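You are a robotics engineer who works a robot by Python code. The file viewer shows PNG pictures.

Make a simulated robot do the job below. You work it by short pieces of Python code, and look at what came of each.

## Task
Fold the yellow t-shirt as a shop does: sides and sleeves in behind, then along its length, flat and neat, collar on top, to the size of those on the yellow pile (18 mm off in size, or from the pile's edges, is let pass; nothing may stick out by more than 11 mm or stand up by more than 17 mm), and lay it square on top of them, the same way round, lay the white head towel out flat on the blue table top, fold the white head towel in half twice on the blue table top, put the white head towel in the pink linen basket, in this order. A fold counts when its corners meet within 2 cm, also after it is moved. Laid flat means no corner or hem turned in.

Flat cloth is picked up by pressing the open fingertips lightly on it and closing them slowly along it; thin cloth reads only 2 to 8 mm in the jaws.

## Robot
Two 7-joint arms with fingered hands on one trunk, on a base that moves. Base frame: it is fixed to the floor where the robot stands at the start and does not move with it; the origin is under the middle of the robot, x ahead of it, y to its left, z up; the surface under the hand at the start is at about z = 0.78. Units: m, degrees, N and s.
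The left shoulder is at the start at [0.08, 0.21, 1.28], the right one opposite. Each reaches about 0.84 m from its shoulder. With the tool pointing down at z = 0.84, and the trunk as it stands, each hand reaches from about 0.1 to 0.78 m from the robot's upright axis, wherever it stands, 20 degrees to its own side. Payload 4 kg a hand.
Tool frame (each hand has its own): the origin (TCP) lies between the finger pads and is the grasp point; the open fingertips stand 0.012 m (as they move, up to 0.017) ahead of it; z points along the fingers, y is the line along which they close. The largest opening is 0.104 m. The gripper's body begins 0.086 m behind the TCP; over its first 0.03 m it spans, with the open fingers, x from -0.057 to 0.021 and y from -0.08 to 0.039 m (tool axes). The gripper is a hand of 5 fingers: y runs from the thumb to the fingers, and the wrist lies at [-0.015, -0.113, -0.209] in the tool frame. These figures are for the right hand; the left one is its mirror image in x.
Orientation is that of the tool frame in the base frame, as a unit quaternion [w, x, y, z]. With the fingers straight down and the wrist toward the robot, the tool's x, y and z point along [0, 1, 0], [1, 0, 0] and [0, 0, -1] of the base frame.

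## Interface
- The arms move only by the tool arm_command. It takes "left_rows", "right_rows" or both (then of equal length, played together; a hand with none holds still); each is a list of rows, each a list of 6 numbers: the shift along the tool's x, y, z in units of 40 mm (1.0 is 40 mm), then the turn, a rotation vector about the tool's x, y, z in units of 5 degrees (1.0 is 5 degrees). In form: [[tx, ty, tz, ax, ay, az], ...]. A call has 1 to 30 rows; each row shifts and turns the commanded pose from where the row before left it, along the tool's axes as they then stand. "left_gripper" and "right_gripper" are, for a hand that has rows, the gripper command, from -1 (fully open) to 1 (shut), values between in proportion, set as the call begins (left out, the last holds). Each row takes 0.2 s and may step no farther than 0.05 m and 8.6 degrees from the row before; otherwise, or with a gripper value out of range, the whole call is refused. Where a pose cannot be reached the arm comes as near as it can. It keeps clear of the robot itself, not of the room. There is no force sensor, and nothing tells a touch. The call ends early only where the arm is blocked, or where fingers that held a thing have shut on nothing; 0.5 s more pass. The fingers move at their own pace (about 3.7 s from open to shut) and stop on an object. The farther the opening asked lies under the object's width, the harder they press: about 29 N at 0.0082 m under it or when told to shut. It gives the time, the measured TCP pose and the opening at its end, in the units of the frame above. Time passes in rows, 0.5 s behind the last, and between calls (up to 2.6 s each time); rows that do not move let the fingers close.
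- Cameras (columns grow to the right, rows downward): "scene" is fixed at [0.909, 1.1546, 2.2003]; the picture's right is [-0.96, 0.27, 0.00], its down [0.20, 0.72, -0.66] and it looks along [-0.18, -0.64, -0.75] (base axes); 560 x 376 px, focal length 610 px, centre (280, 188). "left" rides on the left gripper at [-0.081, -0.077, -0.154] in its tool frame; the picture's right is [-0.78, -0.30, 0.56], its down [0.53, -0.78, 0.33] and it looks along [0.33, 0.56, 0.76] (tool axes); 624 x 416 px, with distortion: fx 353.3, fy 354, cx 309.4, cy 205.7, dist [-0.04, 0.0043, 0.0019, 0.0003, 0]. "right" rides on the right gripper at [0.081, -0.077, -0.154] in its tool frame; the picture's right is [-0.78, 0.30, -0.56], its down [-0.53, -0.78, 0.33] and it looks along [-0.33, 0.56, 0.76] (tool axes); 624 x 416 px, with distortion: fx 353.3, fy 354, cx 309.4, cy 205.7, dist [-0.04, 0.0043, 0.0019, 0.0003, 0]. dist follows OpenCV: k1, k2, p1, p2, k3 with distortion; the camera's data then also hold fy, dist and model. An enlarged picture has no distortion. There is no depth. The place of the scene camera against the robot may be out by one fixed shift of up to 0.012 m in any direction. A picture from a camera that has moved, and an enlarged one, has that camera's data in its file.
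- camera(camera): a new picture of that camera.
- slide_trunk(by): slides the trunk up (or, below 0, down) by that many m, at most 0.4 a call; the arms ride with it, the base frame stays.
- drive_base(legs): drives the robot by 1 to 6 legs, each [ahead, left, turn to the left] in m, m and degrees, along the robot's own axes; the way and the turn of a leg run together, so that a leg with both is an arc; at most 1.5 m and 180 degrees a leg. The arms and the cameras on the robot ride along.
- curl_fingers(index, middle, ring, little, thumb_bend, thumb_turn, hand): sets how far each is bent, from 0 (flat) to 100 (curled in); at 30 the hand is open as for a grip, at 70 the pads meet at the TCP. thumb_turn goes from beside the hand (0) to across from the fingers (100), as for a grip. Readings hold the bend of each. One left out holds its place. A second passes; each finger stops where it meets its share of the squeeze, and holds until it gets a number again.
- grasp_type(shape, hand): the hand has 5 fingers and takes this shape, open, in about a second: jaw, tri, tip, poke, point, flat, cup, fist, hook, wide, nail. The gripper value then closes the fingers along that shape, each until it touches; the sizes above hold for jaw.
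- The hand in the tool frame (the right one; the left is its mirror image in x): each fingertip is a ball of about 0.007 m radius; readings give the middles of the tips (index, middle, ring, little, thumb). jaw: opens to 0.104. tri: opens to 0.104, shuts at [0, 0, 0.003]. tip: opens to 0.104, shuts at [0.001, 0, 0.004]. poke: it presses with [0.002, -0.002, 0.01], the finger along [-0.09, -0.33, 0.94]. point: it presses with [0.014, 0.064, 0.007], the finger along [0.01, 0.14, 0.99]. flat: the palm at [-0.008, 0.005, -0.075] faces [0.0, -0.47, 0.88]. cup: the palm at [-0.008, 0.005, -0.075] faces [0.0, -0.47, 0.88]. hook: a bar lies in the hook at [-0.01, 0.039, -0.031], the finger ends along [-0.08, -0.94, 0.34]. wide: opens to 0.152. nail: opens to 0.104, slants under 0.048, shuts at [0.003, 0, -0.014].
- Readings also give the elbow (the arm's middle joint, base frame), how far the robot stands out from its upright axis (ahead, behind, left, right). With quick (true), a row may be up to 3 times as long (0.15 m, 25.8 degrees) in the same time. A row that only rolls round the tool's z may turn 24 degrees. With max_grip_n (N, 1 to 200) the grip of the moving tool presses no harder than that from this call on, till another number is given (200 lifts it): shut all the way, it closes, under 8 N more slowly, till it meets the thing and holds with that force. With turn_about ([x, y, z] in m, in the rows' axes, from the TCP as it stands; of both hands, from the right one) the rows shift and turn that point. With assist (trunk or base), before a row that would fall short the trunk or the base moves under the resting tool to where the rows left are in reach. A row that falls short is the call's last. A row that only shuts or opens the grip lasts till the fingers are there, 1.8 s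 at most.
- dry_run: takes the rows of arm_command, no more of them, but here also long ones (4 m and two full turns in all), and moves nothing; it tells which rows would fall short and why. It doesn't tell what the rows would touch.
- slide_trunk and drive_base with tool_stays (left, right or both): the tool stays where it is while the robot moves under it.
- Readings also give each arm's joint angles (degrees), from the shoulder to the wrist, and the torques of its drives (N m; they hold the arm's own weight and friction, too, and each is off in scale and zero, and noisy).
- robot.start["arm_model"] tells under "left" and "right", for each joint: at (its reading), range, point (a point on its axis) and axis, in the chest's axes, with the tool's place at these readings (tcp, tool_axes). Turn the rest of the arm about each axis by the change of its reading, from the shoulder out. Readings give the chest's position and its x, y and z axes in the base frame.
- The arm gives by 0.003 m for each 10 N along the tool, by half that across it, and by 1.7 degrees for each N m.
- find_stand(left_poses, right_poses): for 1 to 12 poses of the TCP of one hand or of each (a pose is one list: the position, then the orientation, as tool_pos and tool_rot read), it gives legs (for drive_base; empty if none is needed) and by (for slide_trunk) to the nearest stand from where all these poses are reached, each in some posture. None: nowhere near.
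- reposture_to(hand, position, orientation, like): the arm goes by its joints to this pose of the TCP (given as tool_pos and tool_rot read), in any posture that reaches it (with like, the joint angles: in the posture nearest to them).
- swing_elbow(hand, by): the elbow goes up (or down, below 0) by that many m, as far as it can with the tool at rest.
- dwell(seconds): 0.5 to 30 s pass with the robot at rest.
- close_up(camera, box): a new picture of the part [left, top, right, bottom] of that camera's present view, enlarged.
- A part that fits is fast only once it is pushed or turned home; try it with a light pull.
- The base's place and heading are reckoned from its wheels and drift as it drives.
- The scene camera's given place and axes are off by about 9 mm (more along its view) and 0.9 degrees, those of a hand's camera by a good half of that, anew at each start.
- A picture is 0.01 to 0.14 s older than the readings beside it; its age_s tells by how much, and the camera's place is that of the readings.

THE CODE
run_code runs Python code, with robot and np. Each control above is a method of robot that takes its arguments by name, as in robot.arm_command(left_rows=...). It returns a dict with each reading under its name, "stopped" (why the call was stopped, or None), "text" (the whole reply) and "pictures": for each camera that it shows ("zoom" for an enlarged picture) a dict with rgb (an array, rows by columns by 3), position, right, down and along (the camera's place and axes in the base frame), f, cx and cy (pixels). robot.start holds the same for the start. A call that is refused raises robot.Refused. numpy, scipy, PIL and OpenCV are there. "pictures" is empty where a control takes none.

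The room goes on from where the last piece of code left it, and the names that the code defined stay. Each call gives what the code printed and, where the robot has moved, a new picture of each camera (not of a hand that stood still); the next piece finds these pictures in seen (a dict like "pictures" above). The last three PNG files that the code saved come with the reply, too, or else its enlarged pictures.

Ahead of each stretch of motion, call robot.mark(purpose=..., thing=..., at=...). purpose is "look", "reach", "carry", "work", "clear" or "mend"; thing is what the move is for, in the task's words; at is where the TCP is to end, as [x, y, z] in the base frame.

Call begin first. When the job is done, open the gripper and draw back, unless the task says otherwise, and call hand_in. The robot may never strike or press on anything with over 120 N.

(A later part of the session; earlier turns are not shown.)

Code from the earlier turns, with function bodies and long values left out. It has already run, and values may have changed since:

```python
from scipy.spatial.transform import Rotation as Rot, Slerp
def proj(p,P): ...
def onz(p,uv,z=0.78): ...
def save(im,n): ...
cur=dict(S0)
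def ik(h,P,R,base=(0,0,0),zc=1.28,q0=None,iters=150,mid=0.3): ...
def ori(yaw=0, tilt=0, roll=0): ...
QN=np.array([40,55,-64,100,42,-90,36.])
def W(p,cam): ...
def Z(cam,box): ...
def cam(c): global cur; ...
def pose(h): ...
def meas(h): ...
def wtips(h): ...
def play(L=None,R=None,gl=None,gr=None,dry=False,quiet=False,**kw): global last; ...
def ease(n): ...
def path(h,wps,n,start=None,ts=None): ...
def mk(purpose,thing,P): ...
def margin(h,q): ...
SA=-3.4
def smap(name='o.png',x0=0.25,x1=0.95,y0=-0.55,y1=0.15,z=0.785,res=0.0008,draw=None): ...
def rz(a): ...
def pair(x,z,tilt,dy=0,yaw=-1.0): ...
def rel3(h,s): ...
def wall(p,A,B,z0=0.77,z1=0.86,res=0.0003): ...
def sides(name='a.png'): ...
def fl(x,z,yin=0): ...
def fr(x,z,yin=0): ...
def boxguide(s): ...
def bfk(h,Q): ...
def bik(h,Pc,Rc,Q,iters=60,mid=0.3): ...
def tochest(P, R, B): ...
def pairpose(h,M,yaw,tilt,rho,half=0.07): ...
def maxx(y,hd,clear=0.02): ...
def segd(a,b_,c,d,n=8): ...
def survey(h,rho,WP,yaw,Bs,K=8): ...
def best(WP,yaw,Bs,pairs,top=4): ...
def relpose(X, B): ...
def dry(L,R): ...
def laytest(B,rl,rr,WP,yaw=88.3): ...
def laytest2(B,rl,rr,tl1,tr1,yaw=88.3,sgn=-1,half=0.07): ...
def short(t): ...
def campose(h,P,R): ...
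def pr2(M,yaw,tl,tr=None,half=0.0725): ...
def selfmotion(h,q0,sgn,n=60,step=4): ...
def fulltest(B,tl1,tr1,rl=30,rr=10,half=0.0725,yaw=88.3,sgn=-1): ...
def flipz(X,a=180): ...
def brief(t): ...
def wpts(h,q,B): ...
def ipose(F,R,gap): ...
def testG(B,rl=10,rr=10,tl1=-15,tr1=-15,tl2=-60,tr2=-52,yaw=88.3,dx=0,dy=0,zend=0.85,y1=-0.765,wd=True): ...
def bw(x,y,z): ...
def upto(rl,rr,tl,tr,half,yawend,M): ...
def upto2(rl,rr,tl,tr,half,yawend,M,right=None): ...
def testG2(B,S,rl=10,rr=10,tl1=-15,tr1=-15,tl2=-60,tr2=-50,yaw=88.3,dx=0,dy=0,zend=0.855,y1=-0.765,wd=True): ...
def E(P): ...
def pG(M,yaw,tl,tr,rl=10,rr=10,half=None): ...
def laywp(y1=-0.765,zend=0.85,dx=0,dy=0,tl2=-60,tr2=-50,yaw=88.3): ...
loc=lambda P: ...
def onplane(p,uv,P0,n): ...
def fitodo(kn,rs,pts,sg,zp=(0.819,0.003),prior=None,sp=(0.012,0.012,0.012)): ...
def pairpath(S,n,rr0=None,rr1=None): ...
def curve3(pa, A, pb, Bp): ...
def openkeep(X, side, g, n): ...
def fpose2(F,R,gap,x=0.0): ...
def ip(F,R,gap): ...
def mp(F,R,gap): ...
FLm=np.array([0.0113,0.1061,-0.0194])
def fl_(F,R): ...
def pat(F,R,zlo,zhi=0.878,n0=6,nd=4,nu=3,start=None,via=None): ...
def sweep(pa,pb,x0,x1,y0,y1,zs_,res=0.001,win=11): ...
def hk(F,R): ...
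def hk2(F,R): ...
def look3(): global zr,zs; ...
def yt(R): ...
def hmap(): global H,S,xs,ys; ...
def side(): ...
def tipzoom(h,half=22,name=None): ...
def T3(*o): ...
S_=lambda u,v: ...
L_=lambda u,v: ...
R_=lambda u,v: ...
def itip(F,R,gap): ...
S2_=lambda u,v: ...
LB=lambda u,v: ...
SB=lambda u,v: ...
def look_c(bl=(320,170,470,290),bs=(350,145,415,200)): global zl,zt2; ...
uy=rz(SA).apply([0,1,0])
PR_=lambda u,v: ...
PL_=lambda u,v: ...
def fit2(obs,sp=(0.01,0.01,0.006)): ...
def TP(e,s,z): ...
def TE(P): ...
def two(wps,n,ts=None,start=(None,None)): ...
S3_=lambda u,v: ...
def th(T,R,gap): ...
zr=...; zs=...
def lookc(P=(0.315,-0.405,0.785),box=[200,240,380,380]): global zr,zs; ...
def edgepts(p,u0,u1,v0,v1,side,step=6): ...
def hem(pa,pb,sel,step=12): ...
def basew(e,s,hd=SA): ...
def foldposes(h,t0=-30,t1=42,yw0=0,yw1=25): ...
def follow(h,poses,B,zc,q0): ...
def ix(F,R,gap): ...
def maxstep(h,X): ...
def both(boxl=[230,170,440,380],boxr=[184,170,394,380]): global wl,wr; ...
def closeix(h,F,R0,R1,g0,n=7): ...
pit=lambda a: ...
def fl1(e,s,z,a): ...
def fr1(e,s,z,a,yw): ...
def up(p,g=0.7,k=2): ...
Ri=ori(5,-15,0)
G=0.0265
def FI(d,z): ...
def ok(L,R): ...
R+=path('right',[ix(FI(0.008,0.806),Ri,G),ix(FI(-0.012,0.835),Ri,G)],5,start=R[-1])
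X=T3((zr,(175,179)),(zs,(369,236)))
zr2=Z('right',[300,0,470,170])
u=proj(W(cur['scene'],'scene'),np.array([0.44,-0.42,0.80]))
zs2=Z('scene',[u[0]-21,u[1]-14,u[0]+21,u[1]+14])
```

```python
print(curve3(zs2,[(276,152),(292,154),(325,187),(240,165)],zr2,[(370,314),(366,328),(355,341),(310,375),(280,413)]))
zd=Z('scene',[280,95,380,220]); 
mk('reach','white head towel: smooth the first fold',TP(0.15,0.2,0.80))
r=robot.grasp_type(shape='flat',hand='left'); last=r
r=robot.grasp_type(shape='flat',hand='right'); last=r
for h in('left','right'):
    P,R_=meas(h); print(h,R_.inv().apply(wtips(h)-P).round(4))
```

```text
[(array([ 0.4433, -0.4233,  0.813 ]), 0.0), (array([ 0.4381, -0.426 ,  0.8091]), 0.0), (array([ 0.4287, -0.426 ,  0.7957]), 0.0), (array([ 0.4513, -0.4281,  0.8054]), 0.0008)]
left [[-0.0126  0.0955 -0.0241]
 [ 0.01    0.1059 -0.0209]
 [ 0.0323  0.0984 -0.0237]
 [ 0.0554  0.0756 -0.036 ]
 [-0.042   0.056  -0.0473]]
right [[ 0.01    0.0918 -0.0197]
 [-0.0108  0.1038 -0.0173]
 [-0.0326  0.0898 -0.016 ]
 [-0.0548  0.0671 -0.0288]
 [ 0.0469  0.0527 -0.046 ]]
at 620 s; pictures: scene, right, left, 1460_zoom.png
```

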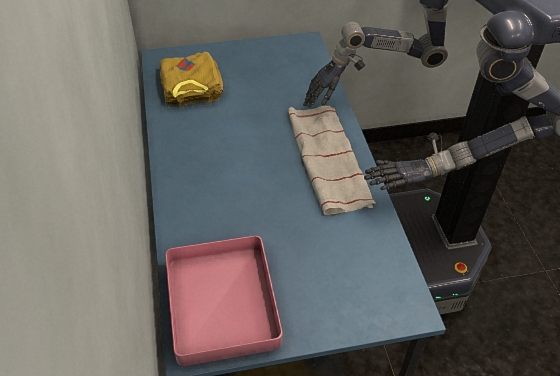

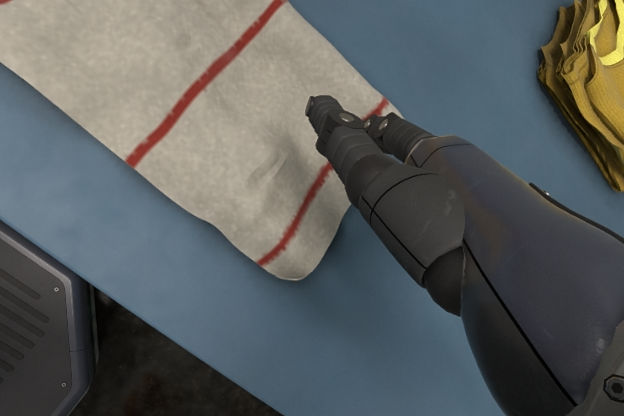

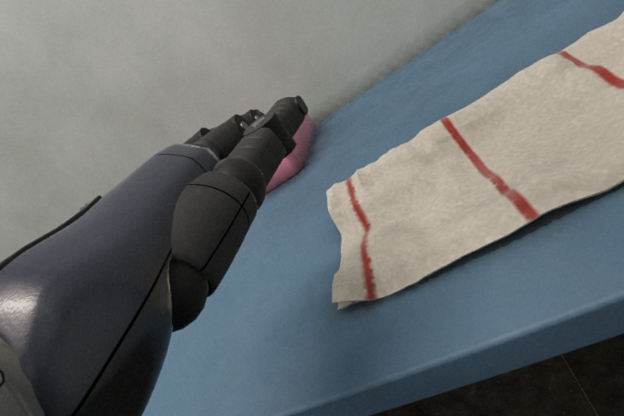

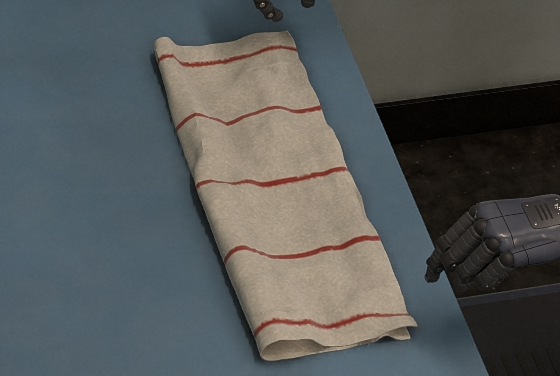

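```python
RF=ori(SA,21,0)
def fp(h,e,s,z,R=None):
    R=RF if R is None else R
    t=FLm*np.array([1 if h=='left' else -1,1,1]); return (TP(e,s,z)-R.apply(t),R)
def patrows(h,s,n0,start=None,via=None):
    a=path(h,([via] if via else [])+[fp(h,0.255,s,0.826)],n0,start=start)
    d=path(h,[fp(h,0.268,s,0.7905)],4,start=a[-1]); d+=[d[-1]]
    u=path(h,[fp(h,0.268,s,0.815)],2,start=d[-1]); return a+d,u
L,uL=patrows('left',0.203,10,via=fp('left',0.235,0.208,0.875,ori(SA,26,0)))
R,uR=patrows('right',-0.03,10,via=fp('right',0.22,-0.12,0.86,ori(0,3,0)))
if ok(L,R):
    mk('work','white head towel: pat the first fold flat',L[-1][0])
    play(L,R)
    for c in('scene','left','right'): cam(c)
    for h in('left','right'): print(np.array([TE(p) for p in wtips(h)]).round(4))
    zd=Z('scene',[280,95,380,220]); save(up(zd,0.8),'a.png')
```

```text
t 624.1 stopped None base [-0.0629, -0.1529, -3.4] chest z 1.2794
left [0.4242 0.0106 0.7341] err mm [ 0.6 -0.4 -0.3] deg 0.2 gap 0.0 q [21, -10, -15, 77, 20, -10, -26] elb [-0.04  0.04  0.99]
right [ 0.4116 -0.199   0.7338] err mm [ 0.6  0.1 -0.6] deg 0.2 gap 0.0 q [-55, 3, 16, 66, -66, -37, 84] elb [-0.   -0.37  0.98]
[[0.257  0.1788 0.791 ]
 [0.2678 0.2014 0.7918]
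 [0.2598 0.2237 0.7917]
 [0.234  0.2468 0.795 ]
 [0.213  0.1514 0.7988]]
[[ 0.2575 -0.006   0.7906]
 [ 0.2683 -0.0292  0.7897]
 [ 0.2593 -0.0511  0.792 ]
 [ 0.2339 -0.0731  0.795 ]
 [ 0.2124  0.0224  0.7985]]
at 624 s; pictures: scene, right, left, a.png
```

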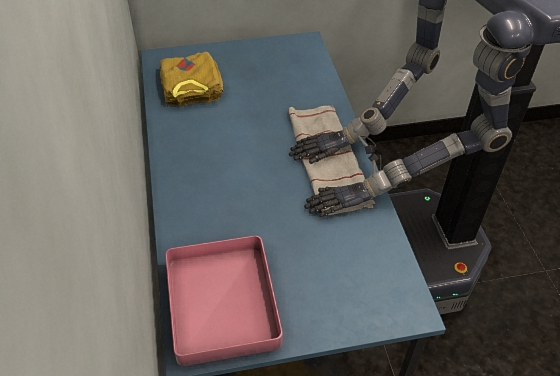

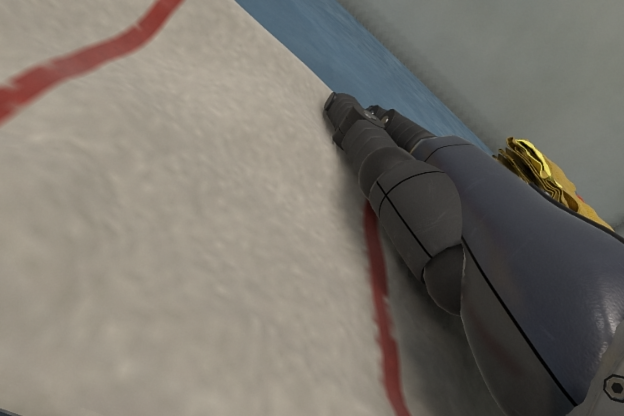

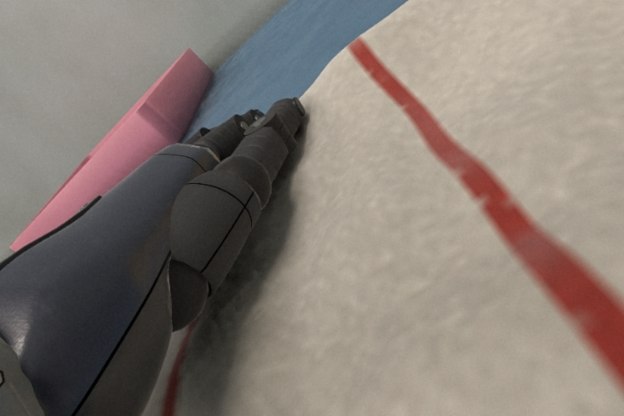

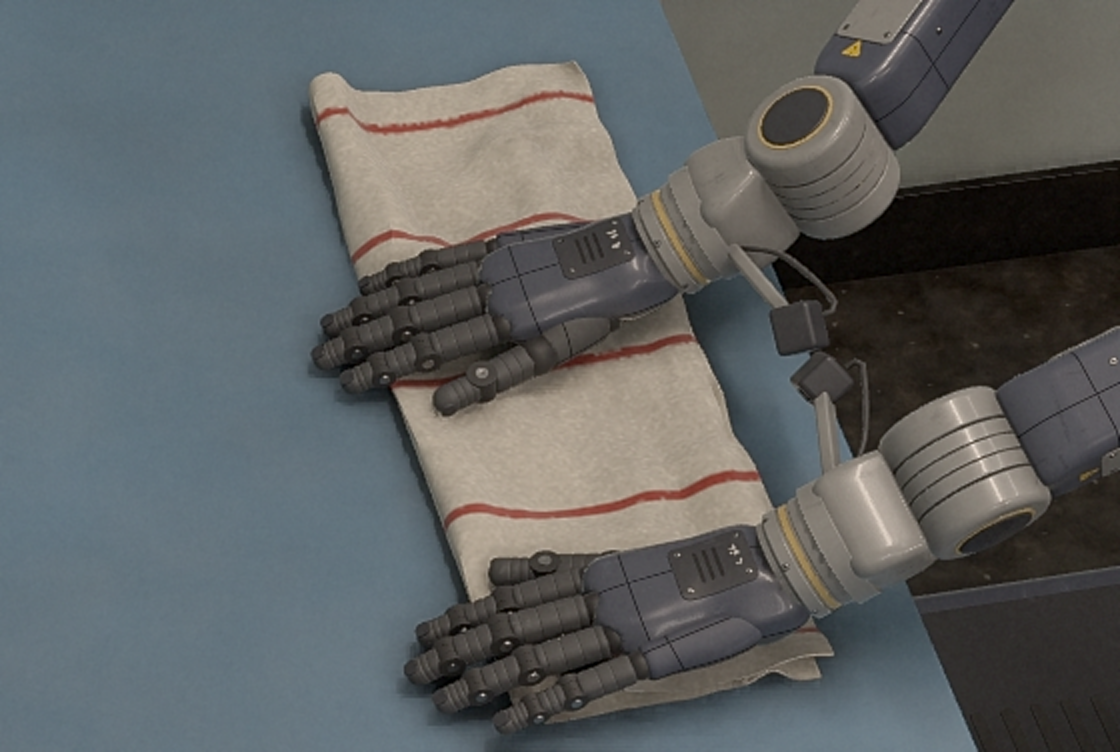

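```python
def frame(O,phi):
    Bz=rz(SA-phi); v=Bz.apply([1,0,0]); u=Bz.apply([0,1,0]); O=np.array(O)
    return (lambda a,b,z: np.array([*(O+a*u+b*v)[:2],z])),Bz
def Ryz(y,z):
    z=np.array(z,float); z/=np.linalg.norm(z); y=np.array(y,float); y-=z*(y@z); y/=np.linalg.norm(y)
    return Rot.from_matrix(np.stack([np.cross(y,z),y,z],1))
SP,Bz=frame(TP(-0.035,-0.235,0),16)
def nearR(roll,down,yaw=0):  # roll 0: fingers under; 90: fingers to the right; 180: fingers on top
    Z_=rz(yaw)*Rot.from_euler('y',down,degrees=True)*Rot.from_euler('x',-roll,degrees=True)
    return Bz*Z_*Ryz([0,0,-1],[1,0,0])
def farR(tilt,roll=0): return Bz*ori(-90,tilt,roll)
print(yt(nearR(0,12)),yt(nearR(140,38,-5)),nearR(90,20).apply([0,1,0]).round(2))
keys=[(0.022,0.785,0,12,-40),(0.05,0.87,25,15,-35),(0.11,0.935,50,20,-20),(0.37,0.935,50,20,-20),(0.42,0.88,110,30,20),(0.46,0.81,140,38,45)]
qL=last['left_joint angles']; qR=last['right_joint angles']
for hd in(-3.4,-20,-35):
  for (eb,sb) in((-0.42,-0.25),(-0.42,-0.15),(-0.36,-0.1),(-0.36,-0.25),(-0.36,0.0)):
    B0=basew(eb,sb,hd); d=SP(0.26,0,0)-SP(0,0,0); B1=(B0[0]+d[0],B0[1]+d[1],hd)
    out=[]
    for h,q in(('right',QN),('left',np.array([-40,55,64,100,-42,-90,-36]))):
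        ps=[((SP(a,0.02,z),nearR(r,dn)) if h=='right' else (SP(a,0.15,z+0.015),farR(t))) for a,z,r,dn,t in keys]
        r0,q1=follow(h,ps[:3],B0,1.28,q); r1,q2=follow(h,ps[3:],B1,1.28,q1); out.append([(m,e) for m,e,_ in r0+r1])
    print(hd,eb,sb,'clear',round(maxx(B1[1],hd)-B1[0],3),out)
```

```text
(np.float64(160.6), np.float64(-78.0), array([-0., -0.,  0.])) (np.float64(-78.1), np.float64(37.1), array([ 0. , 39.4, -0. ])) [-0.33 -0.94 -0.  ]
-3.4 -0.42 -0.25 clear 0.387 [[(32, 0), (20, 0), (13, 0), (13, 0), (1, 91), (1, 103)], [(17, 0), (30, 0), (26, 0), (27, 0), (1, 29), (1, 241)]]
-3.4 -0.42 -0.15 clear 0.387 [[(35, 0), (16, 0), (14, 0), (14, 0), (7, 0), (1, 21)], [(1, 111), (10, 0), (26, 0), (29, 0), (1, 16), (1, 226)]]
-3.4 -0.36 -0.1 clear 0.327 [[(9, 0), (15, 0), (14, 0), (14, 0), (4, 0), (1, 3)], [(1, 85), (24, 0), (28, 0), (30, 0), (16, 0), (1, 133)]]
-3.4 -0.36 -0.25 clear 0.327 [[(25, 0), (19, 0), (12, 0), (12, 0), (1, 74), (1, 79)], [(35, 0), (31, 0), (26, 0), (27, 0), (10, 0), (1, 155)]]
-3.4 -0.36 0.0 clear 0.327 [[(1, 62), (11, 0), (13, 0), (13, 0), (1, 0), (4, 0)], [(1, 232), (1, 122), (23, 0), (23, 0), (25, 0), (1, 153)]]
-20 -0.42 -0.25 clear 0.362 [[(40, 0), (23, 0), (8, 0), (8, 0), (1, 137), (1, 157)], [(34, 0), (31, 0), (26, 0), (26, 0), (10, 0), (1, 169)]]
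-20 -0.42 -0.15 clear 0.362 [[(42, 0), (17, 0), (16, 0), (16, 0), (1, 23), (1, 38)], [(22, 0), (31, 0), (28, 0), (28, 0), (13, 0), (1, 143)]]
-20 -0.36 -0.1 clear 0.302 [[(24, 0), (19, 0), (8, 0), (8, 0), (6, 0), (1, 11)], [(27, 0), (32, 0), (29, 0), (29, 0), (12, 0), (1, 28)]]
-20 -0.36 -0.25 clear 0.302 [[(32, 0), (21, 0), (13, 0), (13, 0), (1, 107), (1, 121)], [(31, 0), (32, 0), (25, 0), (25, 0), (9, 0), (1, 89)]]
-20 -0.36 0.0 clear 0.302 [[(7, 0), (20, 0), (8, 0), (8, 0), (5, 0), (1, 0)], [(1, 122), (16, 0), (29, 0), (32, 0), (16, 0), (1, 31)]]
-35 -0.42 -0.25 clear 0.337 [[(6, 0), (6, 0), (1, 70), (1, 68), (1, 283), (1, 366)], [(32, 0), (30, 0), (24, 0), (24, 0), (9, 0), (1, 133)]]
-35 -0.42 -0.15 clear 0.337 [[(20, 0), (21, 0), (9, 0), (9, 0), (1, 131), (1, 230)], [(35, 0), (33, 0), (27, 0), (27, 0), (10, 0), (1, 90)]]
-35 -0.36 -0.1 clear 0.277 [[(6, 0), (28, 0), (18, 0), (18, 0), (15, 0), (1, 83)], [(35, 0), (33, 0), (28, 0), (28, 0), (10, 0), (4, 0)]]
-35 -0.36 -0.25 clear 0.277 [[(23, 0), (16, 0), (2, 0), (2, 0), (1, 227), (1, 318)], [(29, 0), (29, 0), (20, 0), (20, 0), (5, 0), (1, 50)]]
-35 -0.36 0.0 clear 0.277 [[(17, 0), (1, 0), (1, 5), (1, 5), (9, 0), (17, 0)], [(12, 0), (32, 0), (30, 0), (31, 0), (12, 0), (7, 0)]]
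at 624 s; pictures: none, as the robot has not moved
```

```python
import time
def mirrorR(roll,down,yaw=0): # left hand, thumb under at roll 0
    Z_=rz(yaw)*Rot.from_euler('y',down,degrees=True)*Rot.from_euler('x',-roll,degrees=True)
    return Bz*Z_*Ryz([0,0,1],[1,0,0])
V={2:dict(near='right',far='left',keys=[(0.022,0.785,nearR(0,15),farR(-40)),(0.10,0.93,nearR(55,22),farR(-15)),(0.38,0.93,nearR(55,22),farR(-15)),(0.43,0.87,nearR(110,35,10),farR(20)),(0.46,0.81,nearR(140,42,10),farR(42,0))]),
   1:dict(near='left',far='right',keys=[(0.022,0.785,mirrorR(0,15),Bz*ori(90,45)),(0.10,0.93,mirrorR(55,22),Bz*ori(90,15)),(0.38,0.93,mirrorR(55,22),Bz*ori(90,15)),(0.43,0.87,mirrorR(105,38),Bz*ori(90,-20)),(0.46,0.82,mirrorR(130,48),Bz*ori(90,-42))])}
Q0={'right':QN,'left':np.array([-40,55,64,100,-42,-90,-36.])}
t0=time.time()
for var in(2,1):
    res=[]
    for hd in((-15,-30) if var==2 else (-3.4,12,25)):
      for eb in(-0.30,-0.38):
        for sb in((-0.1,0.0,0.1) if var==2 else (-0.45,-0.35,-0.25)):
            B0=basew(eb,sb,hd); d=SP(0.28,0,0)-SP(0,0,0); B1=(B0[0]+d[0],B0[1]+d[1],hd); out=[]
            for role in('near','far'):
                h=V[var][role]
                ps=[((SP(a,0.02,z),Rn) if role=='near' else (SP(a,0.15,z+0.015),Rf)) for a,z,Rn,Rf in V[var]['keys']]
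                r0,q1=follow(h,ps[:2],B0,1.26,Q0[h]); r1,q2=follow(h,ps[3:],B1,1.26,q1); out.append([(m if e<2 else -e) for m,e,_ in r0+r1])
            res.append((min(min(o) for o in out),hd,eb,sb,out))
    res.sort(key=lambda x:-x[0]); print('var',var)
    for x in res[:6]: print(x)
print(time.time()-t0)
```

```text
var 2
(3, -30, -0.38, -0.1, [[3, 18, 22, 24], [34, 26, 11, 6]])
(2, -30, -0.3, -0.1, [[2, 21, 26, 28], [32, 26, 8, 3]])
(1, -15, -0.3, -0.1, [[10, 13, 5, 1], [34, 28, 11, 5]])
(-4, -30, -0.3, 0.0, [[13, -4, 22, 34], [27, 29, 11, 5]])
(-35, -15, -0.38, -0.1, [[26, 14, 7, -6], [9, 27, 14, -35]])
(-38, -30, -0.38, 0.0, [[14, -2, 23, 32], [-38, 28, 14, 11]])
var 1
(-7, 25, -0.38, -0.25, [[1, -7, 8, 15], [5, 33, 47, 32]])
(-32, 12, -0.38, -0.25, [[2, -28, 4, 17], [44, 52, 43, -32]])
(-78, 25, -0.38, -0.35, [[13, 4, 15, 23], [35, 54, 42, -78]])
(-90, 25, -0.3, -0.35, [[-16, -90, 5, 17], [9, 39, 46, 20]])
(-126, 25, -0.3, -0.25, [[-27, -126, -8, 9], [4, 24, 47, 35]])
(-143, 25, -0.3, -0.45, [[11, -49, 13, 29], [22, 52, 45, -143]])
4.0452563762664795
at 624 s; pictures: none, as the robot has not moved
```

```python
rng=np.random.default_rng(1)
def interp(keys,n):
    out=[keys[0]]
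    for (P0,R0),(P1,R1) in zip(keys[:-1],keys[1:]):
        S_=Slerp([0,1],Rot.concatenate([R0,R1]))
        out+=[(P0+(P1-P0)*t,S_(t)) for t in np.arange(1,n+1)/n]
    return out
def fol(h,ps,B,zc,q,it=40):
    q=np.array(q,float); ms=[];qs=[]
    for i,(P,R) in enumerate(ps):
        q,e,ea,el=ik(h,P,R,B,zc,q,iters=it+(60 if i==0 else 0)); m=margin(h,q)
        ms.append((m[0] if e<0.002 and ea<1 else -e*1000-ea,m[1])); qs.append(q)
    return ms,qs
def NR(t,sl,up=0): return Bz*Rot.from_euler('y',up,degrees=True)*ori(-90,t,sl)   # up: extra bend about u (tool points more down)
print(NR(-65,45).apply([0,0,1]).round(2),NR(42,45,15).apply([0,0,1]).round(2),farR(-40,-15).apply([0,0,1]).round(2))
def case(p,full=False):
    hd,eb,sb,du,dv,zc,s0,s1,s2,f0,f2=p
    B0=basew(eb,sb,hd); d=SP(du,dv,0)-SP(0,0,0); B1=(B0[0]+d[0],B0[1]+d[1],hd)
    a0=0.24-du/2; z0=0.785+np.sqrt(max(0.205**2-(du/2)**2,0.001))
    N0=[(SP(0.022,0.02,0.785),NR(-70,s0,10)),(SP(a0,0.02,z0),NR(-25,s1,10))]
    N1=[(SP(a0+du,0.02+dv,z0),NR(-25,s1,10)),(SP(0.46,0.02,0.81),NR(42,s2,15))]
    F0=[(SP(0.015,0.15,0.80),farR(-40,f0)),(SP(a0,0.15,z0+0.005),farR(-15,f0))]
    F1=[(SP(a0+du,0.15+dv,z0+0.005),farR(-15,f0)),(SP(0.465,0.15,0.82),farR(40,f2))]
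    o=[];Q=[]
    for h,A,B_ in(('right',N0,N1),('left',F0,F1)):
        m0,q0=fol(h,interp(A,2),B0,zc,Q0[h]); m1,q1=fol(h,interp(B_,2)[1:],B1,zc,q0[-1]); o.append(m0+m1); Q.append(q0+q1)
    sc=min(m for x in o for m,_ in x)
    return (sc,o,Q) if full else sc
lo=np.array([-50,-0.45,-0.2,0.22,0,1.2,40,40,35,-15,-15]); hi=np.array([-10,-0.24,0.15,0.34,0,1.36,90,90,70,0,10])
t0=time.time(); pop=[]
while time.time()-t0<25:
    p=lo+(hi-lo)*rng.random(11); pop.append((case(p),p))
pop.sort(key=lambda x:-x[0])
while time.time()-t0<55:
    p=np.clip(pop[rng.integers(4)][1]+(hi-lo)*rng.normal(size=11)*0.12,lo,hi); pop.append((case(p),p)); pop.sort(key=lambda x:-x[0])
print(len(pop))
for sc,p in pop[:5]: print(round(sc,1),p.round(2))
sc,o,Q=case(pop[0][1],True)
for x,qq in zip(o,Q): print([(round(m),j) for m,j in x]); print(np.round(qq).astype(int))
```

```text
[ 0.88  0.37 -0.3 ] [ 0.36 -0.63 -0.69] [-0.04  0.67 -0.74]
382
26.8 [-50.    -0.24   0.08   0.34   0.     1.28  48.46  55.3   44.38  -2.49  -0.4 ]
26.6 [-50.    -0.24   0.05   0.34   0.     1.27  43.96  55.39  46.65  -0.63  -0.53]
26.0 [-50.    -0.24   0.06   0.34   0.     1.27  49.49  51.12  40.93  -3.22  -1.19]
26.0 [-50.    -0.24   0.07   0.34   0.     1.28  55.73  54.46  37.65  -5.12  -0.6 ]
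24.9 [-49.2   -0.24   0.07   0.34   0.     1.29  53.23  57.12  36.17  -6.9   -3.63]
[(45, 6), (36, 2), (29, 2), (36, 2), (29, 6)]
[[  51  -18  -44   93   20  -70   88]
 [  41  -30  -50  109  -11  -61   97]
 [  32  -37  -63  112  -51  -58  116]
 [  34  -30  -79   87  -87  -70  132]
 [  55  -29 -100   50 -114  -86  138]]
[(33, 4), (32, 6), (28, 6), (27, 6), (31, 6)]
[[ -43   56   66   35  -53  -78  -48]
 [ -55   56   80   67  -46  -83  -70]
 [ -58   66   94   86  -44  -87  -90]
 [ -53   17   73   92   32  -88  -78]
 [ -43    5   73   71   73  -84 -106]]
at 624 s; pictures: none, as the robot has not moved
```

```python
print(last['time'], last['robot x, y, heading'], last['stands out'])
SP,Bz=frame(TP(-0.033,-0.238,0),11)
LEG=np.array([0.33,0.45])
def bases(p):
    hd,eb,sb,du,dv=p[:5]
    B0=basew(eb,sb,hd); d=SP(du,dv,0)-SP(0,0,0); return B0,(B0[0]+d[0],B0[1]+d[1],hd)
def okbase(p):
    B0,B1=bases(p)
    return np.linalg.norm(np.array(B1[:2])-LEG)>0.36 and min(maxx(B[1],B[2])-B[0] for B in(B0,B1))>0.03
lo=np.array([-55,-0.40,-0.15,0.24,0,1.22,42,42,38,-10,-10]); hi=np.array([-25,-0.20,0.15,0.34,0,1.34,70,70,60,0,5])
t0=time.time(); pop=[]
while time.time()-t0<15:
    p=lo+(hi-lo)*rng.random(11)
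    if okbase(p): pop.append((case(p),p))
pop.sort(key=lambda x:-x[0])
while time.time()-t0<40:
    p=np.clip(pop[rng.integers(4)][1]+(hi-lo)*rng.normal(size=11)*0.12,lo,hi)
    if okbase(p): pop.append((case(p),p)); pop.sort(key=lambda x:-x[0])
print(len(pop))
for sc,p in pop[:5]: print(round(sc,1),p.round(2),np.round(bases(p),3).tolist())
sc,o,Q=case(pop[0][1],True)
for x,qq in zip(o,Q): print([(round(m),j) for m,j in x]); print(np.round(qq).astype(int))
```

```text
624.1 [-0.0629, -0.1529, -3.4] [0.58, 0.27, 0.29, 0.3]
279
25.9 [-52.55  -0.27   0.02   0.34   0.     1.29  46.43  42.    43.93  -6.36  -0.7 ] [[-0.031, -0.133, -52.55], [0.053, 0.196, -52.55]]
25.5 [-48.8   -0.27   0.03   0.34   0.     1.3   47.48  42.    40.05  -8.59   0.1 ] [[-0.032, -0.124, -48.798], [0.053, 0.206, -48.798]]
25.3 [-50.14  -0.27   0.05   0.34   0.     1.3   47.59  51.82  38.    -6.51  -2.94] [[-0.033, -0.108, -50.136], [0.051, 0.221, -50.136]]
24.9 [-48.23  -0.26   0.03   0.34   0.     1.29  47.47  44.95  38.    -6.35  -1.65] [[-0.019, -0.125, -48.235], [0.066, 0.204, -48.235]]
24.8 [-46.21  -0.28   0.03   0.34   0.     1.29  43.2   44.44  38.6   -7.37   1.75] [[-0.038, -0.125, -46.206], [0.047, 0.204, -46.206]]
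[(49, 6), (43, 2), (34, 2), (32, 2), (27, 6)]
[[  49  -15  -56   86   19  -66   92]
 [  44  -23  -66  101  -13  -69  102]
 [  45  -32  -83  104  -47  -74  105]
 [  43  -34  -90   79  -88  -70  126]
 [  64  -34 -109   34 -120  -88  144]]
[(35, 6), (30, 6), (26, 6), (32, 6), (38, 6)]
[[ -43   51   79   51  -53  -80  -57]
 [ -51   55   92   77  -46  -85  -78]
 [ -49   67  104   94  -46  -89 -101]
 [ -65   -1   87   95   50  -83  -72]
 [ -49  -13   73   71   94  -77 -110]]
at 624 s; pictures: none, as the robot has not moved
```

```python
R18=ori(SA,17,0)
L=path('left',[fp('left',0.266,0.203,0.818),fp('left',0.235,0.15,0.835),fp('left',0.224,0.108,0.822),fp('left',0.234,0.108,0.7895)],13,ts=[0,0.25,0.48,0.68,1]); L+=[L[-1]]
R=path('right',[fp('right',0.266,-0.03,0.818),fp('right',0.205,-0.10,0.845,R18),fp('right',0.140,-0.165,0.820,R18),fp('right',0.140,-0.165,0.7895,R18)],13,ts=[0,0.22,0.48,0.74,1]); R+=[R[-1]]
if ok(L,R):
    mk('work','white head towel: pat the fold and take hold to slide it',R[-1][0])
    tau={h:np.array(last[h+'_joint torques']) for h in('left','right')}
    play(L,R)
    for c in('scene','left','right'): cam(c)
    for h in('left','right'): print(np.array([TE(p) for p in wtips(h)]).round(4))
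    zd=Z('scene',[280,95,380,220]); save(up(zd,0.8),'a.png')
```

```text
t 627.8 stopped None base [-0.0629, -0.1529, -3.4] chest z 1.2793
left [ 0.3838 -0.0823  0.733 ] err mm [-0.1 -0.4 -0.4] deg 0.1 gap 0.0 q [47, -22, -44, 78, -43, -5, 27] elb [-0.07 -0.03  1.01]
right [ 0.2713 -0.3265  0.7392] err mm [-0.2 -0.4 -0.7] deg 0.4 gap 0.0 q [-56, -32, 10, 92, -62, -38, 93] elb [-0.1  -0.51  1.04]
[[0.2222 0.0836 0.7899]
 [0.2346 0.1066 0.7895]
 [0.2251 0.1285 0.7906]
 [0.1994 0.1516 0.7939]
 [0.1782 0.0563 0.7977]]
[[ 0.1289 -0.1415  0.79  ]
 [ 0.1397 -0.1646  0.7882]
 [ 0.131  -0.1866  0.791 ]
 [ 0.1059 -0.2088  0.7958]
 [ 0.0844 -0.1133  0.8013]]
at 628 s; pictures: scene, right, left, a.png
```

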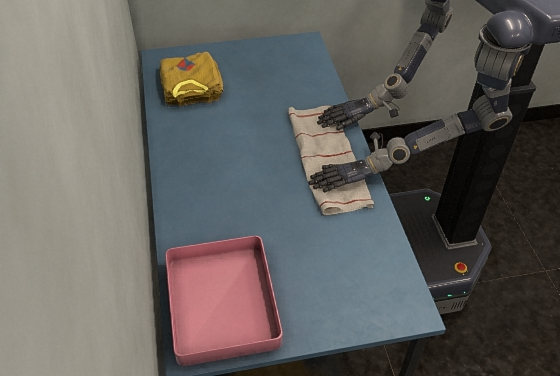

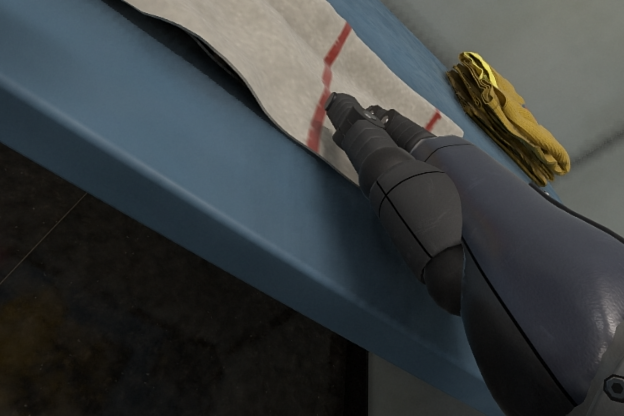

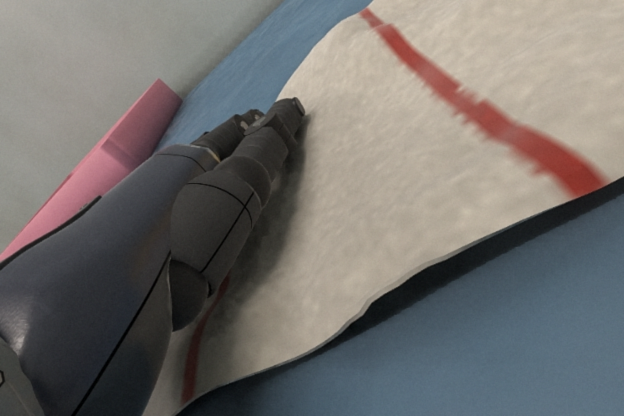

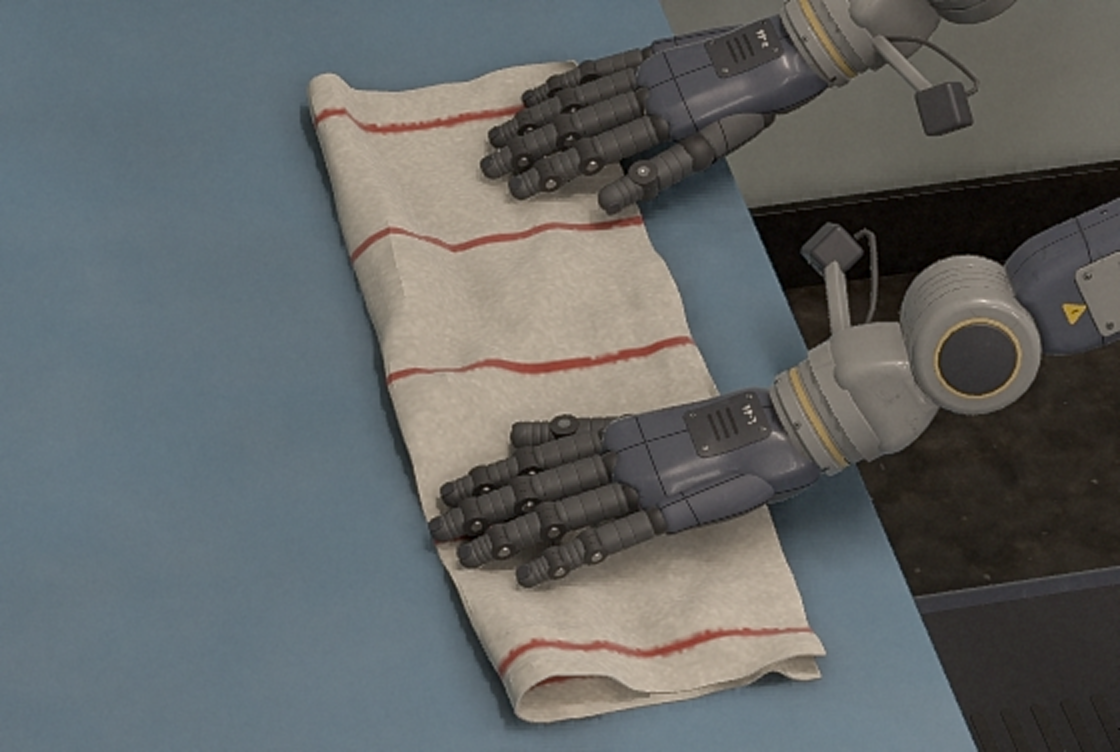

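```python
PIV=TP(0.15,0.305,0)
def turned(X,deg,dz=0):
    Q=rz(-deg); return (PIV+Q.apply(X[0]-PIV)+[0,0,dz],Q*X[1])
XL0,XR0=pose('left'),pose('right')
im0=smap(None,0.20,0.52,-0.50,0.12,z=0.787,res=0.0006)
L=[turned(XL0,d,-0.001) for d in 2.5*ease(4)]; R=[turned(XR0,d,-0.001) for d in 2.5*ease(4)]
print(TE(R[-1][0])-TE(XR0[0]))
if ok(L,R):
    mk('work','white head towel: slide the right corner to the table edge',turned(XR0,11)[0])
    play(L,R)
    for c in('scene','left','right'): cam(c)
    im1=smap(None,0.20,0.52,-0.50,0.12,z=0.787,res=0.0006)
    save(np.vstack([im0,im1]),'o.png')
```

```text
[-0.01990752  0.00505116 -0.001     ]
t 628.9 stopped None base [-0.0629, -0.1529, -3.4] chest z 1.2793
left [ 0.3751 -0.081   0.7329] err mm [ 0.2 -0.2  0.5] deg 0.3 gap 0.0 q [37, -21, -38, 80, -39, -6, 26] elb [-0.08 -0.01  1.  ]
right [ 0.2521 -0.3204  0.7383] err mm [ 0.1 -0.6 -0.6] deg 0.2 gap 0.0 q [-54, -32, 4, 93, -65, -43, 97] elb [-0.11 -0.5   1.04]
at 629 s; pictures: scene, right, left, o.png
```

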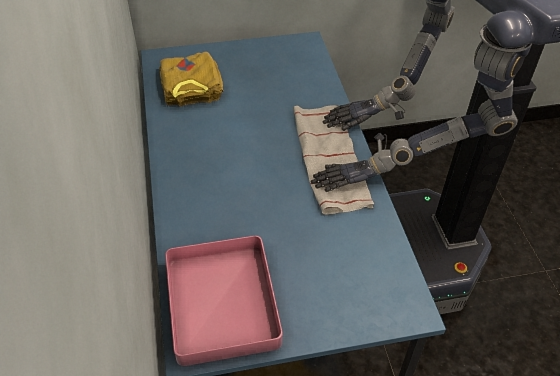

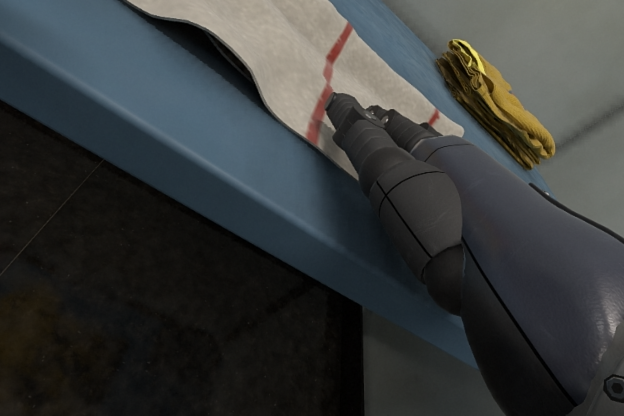

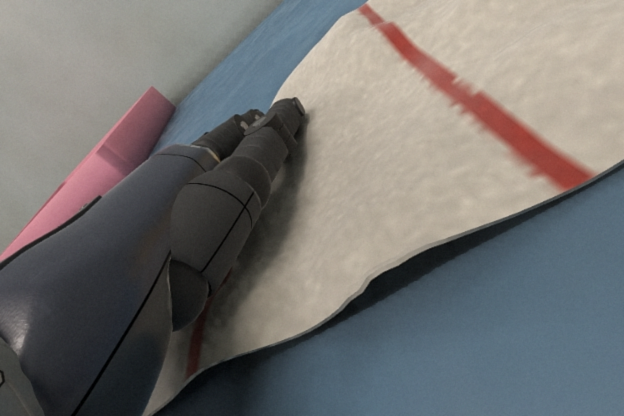

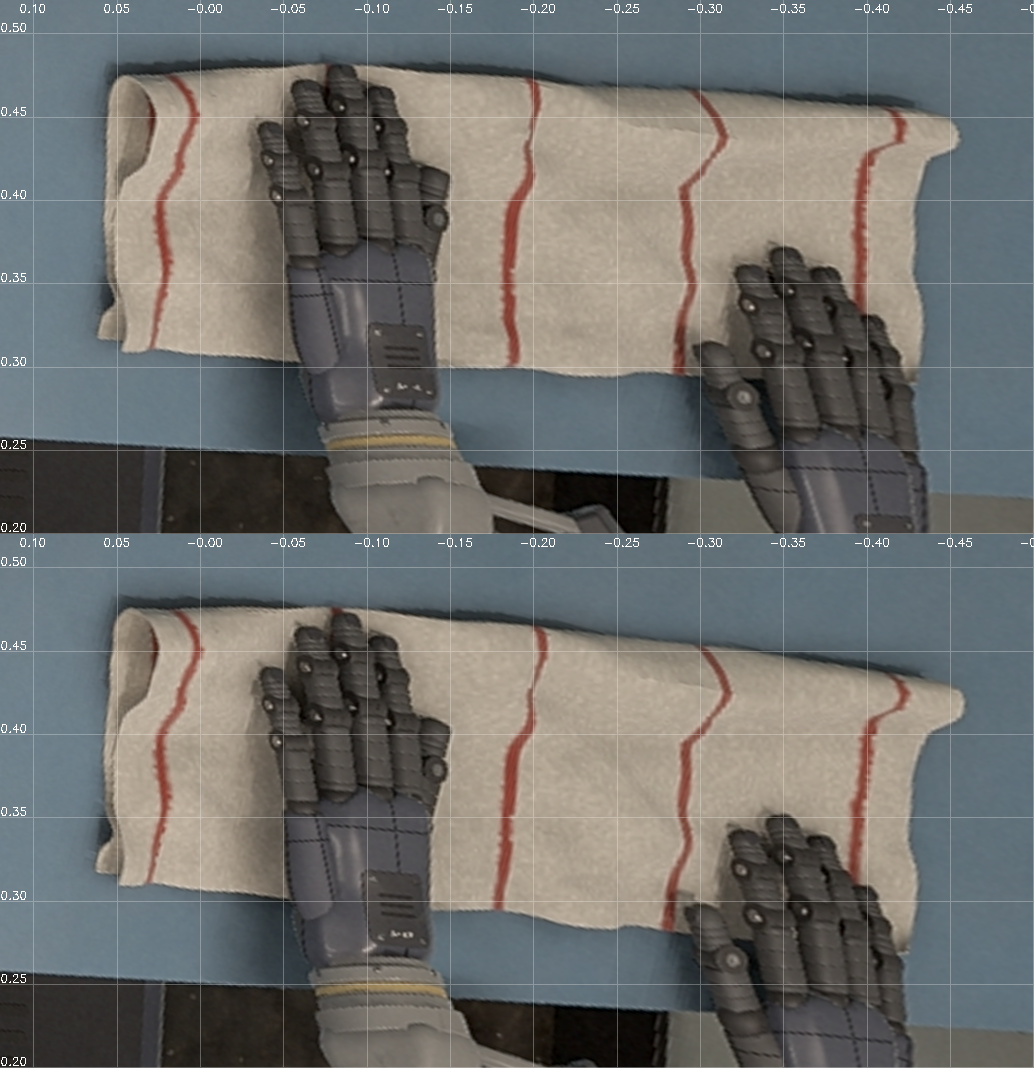

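```python
PIV=TP(0.02,0.24,0); XL0,XR0=pose('left'),pose('right')
def dragrows(d0,d1,n):
    ds=d0+(d1-d0)*ease(n)
    L=[turned(XL0,d) for d in ds]; R=[(turned(XR0,d)[0]-uy*0.003*min(1,d/3),turned(XR0,d)[1]) for d in ds]; return L,R
L,R=dragrows(0,5.5,6)
if ok(L,R):
    play(L,R)
    for c in('scene','left','right'): cam(c)
    im1=smap('o.png',0.16,0.52,-0.52,0.10,z=0.787,res=0.0006)
    zd=Z('scene',[285,95,385,220]); save(up(zd,0.8),'a.png')
```

```text
t 630.4 stopped None base [-0.0629, -0.1529, -3.4] chest z 1.2796
left [ 0.3607 -0.0903  0.7323] err mm [ 0.5 -0.2 -0.1] deg 0.2 gap 0.0 q [16, -19, -25, 81, -31, -6, 24] elb [-0.09  0.03  1.  ]
right [ 0.2146 -0.319   0.7384] err mm [-0.1  0.2 -0.5] deg 0.4 gap 0.0 q [-52, -34, -4, 93, -69, -54, 105] elb [-0.12 -0.51  1.04]
at 630 s; pictures: scene, right, left, o.png, a.png
```

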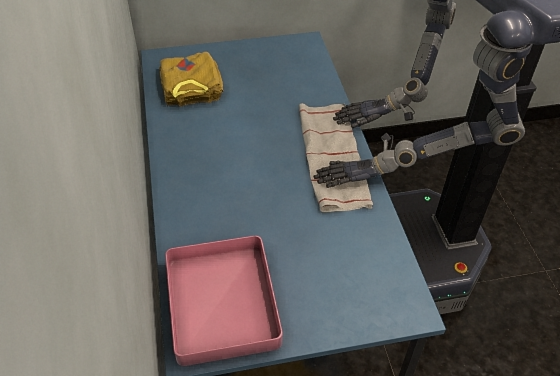

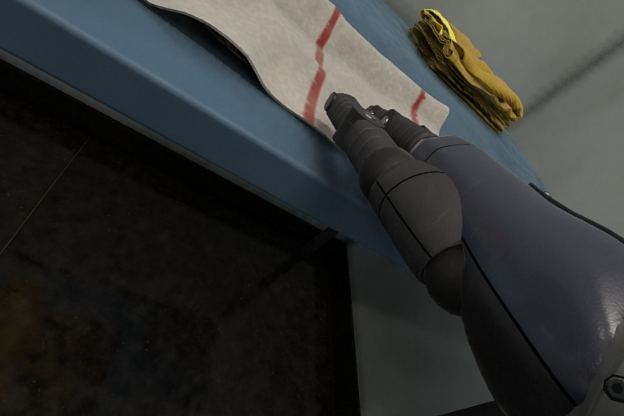

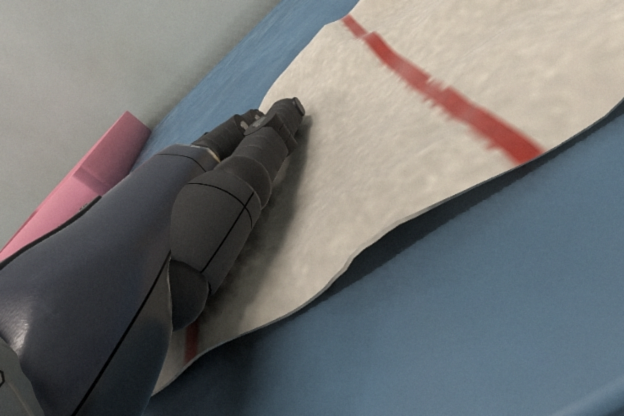

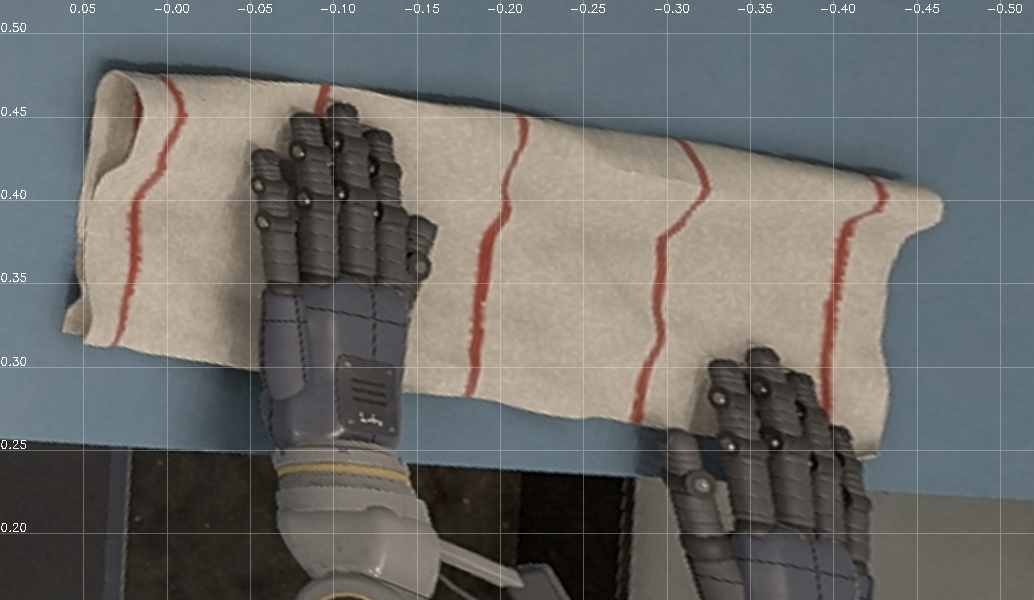

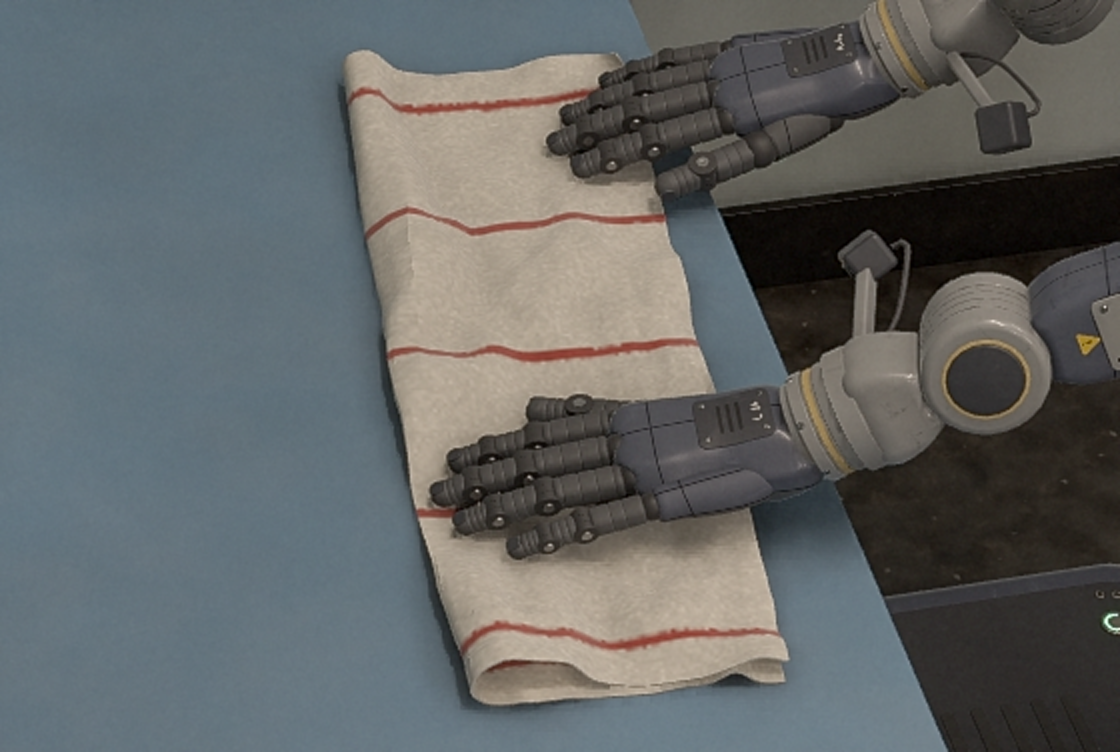

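```python
XL0=(XL0[0]+[0,0,-0.0012],XL0[1]); XR0=(XR0[0]+[0,0,-0.0012],XR0[1])
L,R=dragrows(5.5,12.0,7)
if ok(L,R):
    play(L,R)
    for c in('scene','left','right'): cam(c)
    im1=smap('o.png',0.14,0.52,-0.52,0.10,z=0.787,res=0.0006)
    zd=Z('scene',[285,95,385,220]); save(up(zd,0.8),'a.png')
    for h in('left','right'): print(np.array([TE(p) for p in wtips(h)]).round(4))
```

```text
t 632.2 stopped None base [-0.0629, -0.1529, -3.4] chest z 1.2796
left [ 0.3417 -0.0993  0.7323] err mm [ 0.  -0.1  1.1] deg 0.1 gap 0.0 q [-5, -19, -11, 82, -23, -6, 20] elb [-0.09  0.07  1.  ]
right [ 0.1714 -0.3103  0.7376] err mm [-0.1  0.2 -0.1] deg 0.6 gap 0.0 q [-48, -34, -16, 92, -72, -65, 112] elb [-0.12 -0.5   1.04]
[[0.1755 0.0452 0.79  ]
 [0.1919 0.0648 0.7883]
 [0.1896 0.0873 0.7896]
 [0.1704 0.1161 0.7929]
 [0.1262 0.029  0.797 ]]
[[ 0.0283 -0.1527  0.789 ]
 [ 0.0329 -0.178   0.7895]
 [ 0.019  -0.1969  0.7902]
 [-0.0108 -0.212   0.7948]
 [-0.0078 -0.1142  0.7999]]
at 632 s; pictures: scene, right, left, o.png, a.png
```

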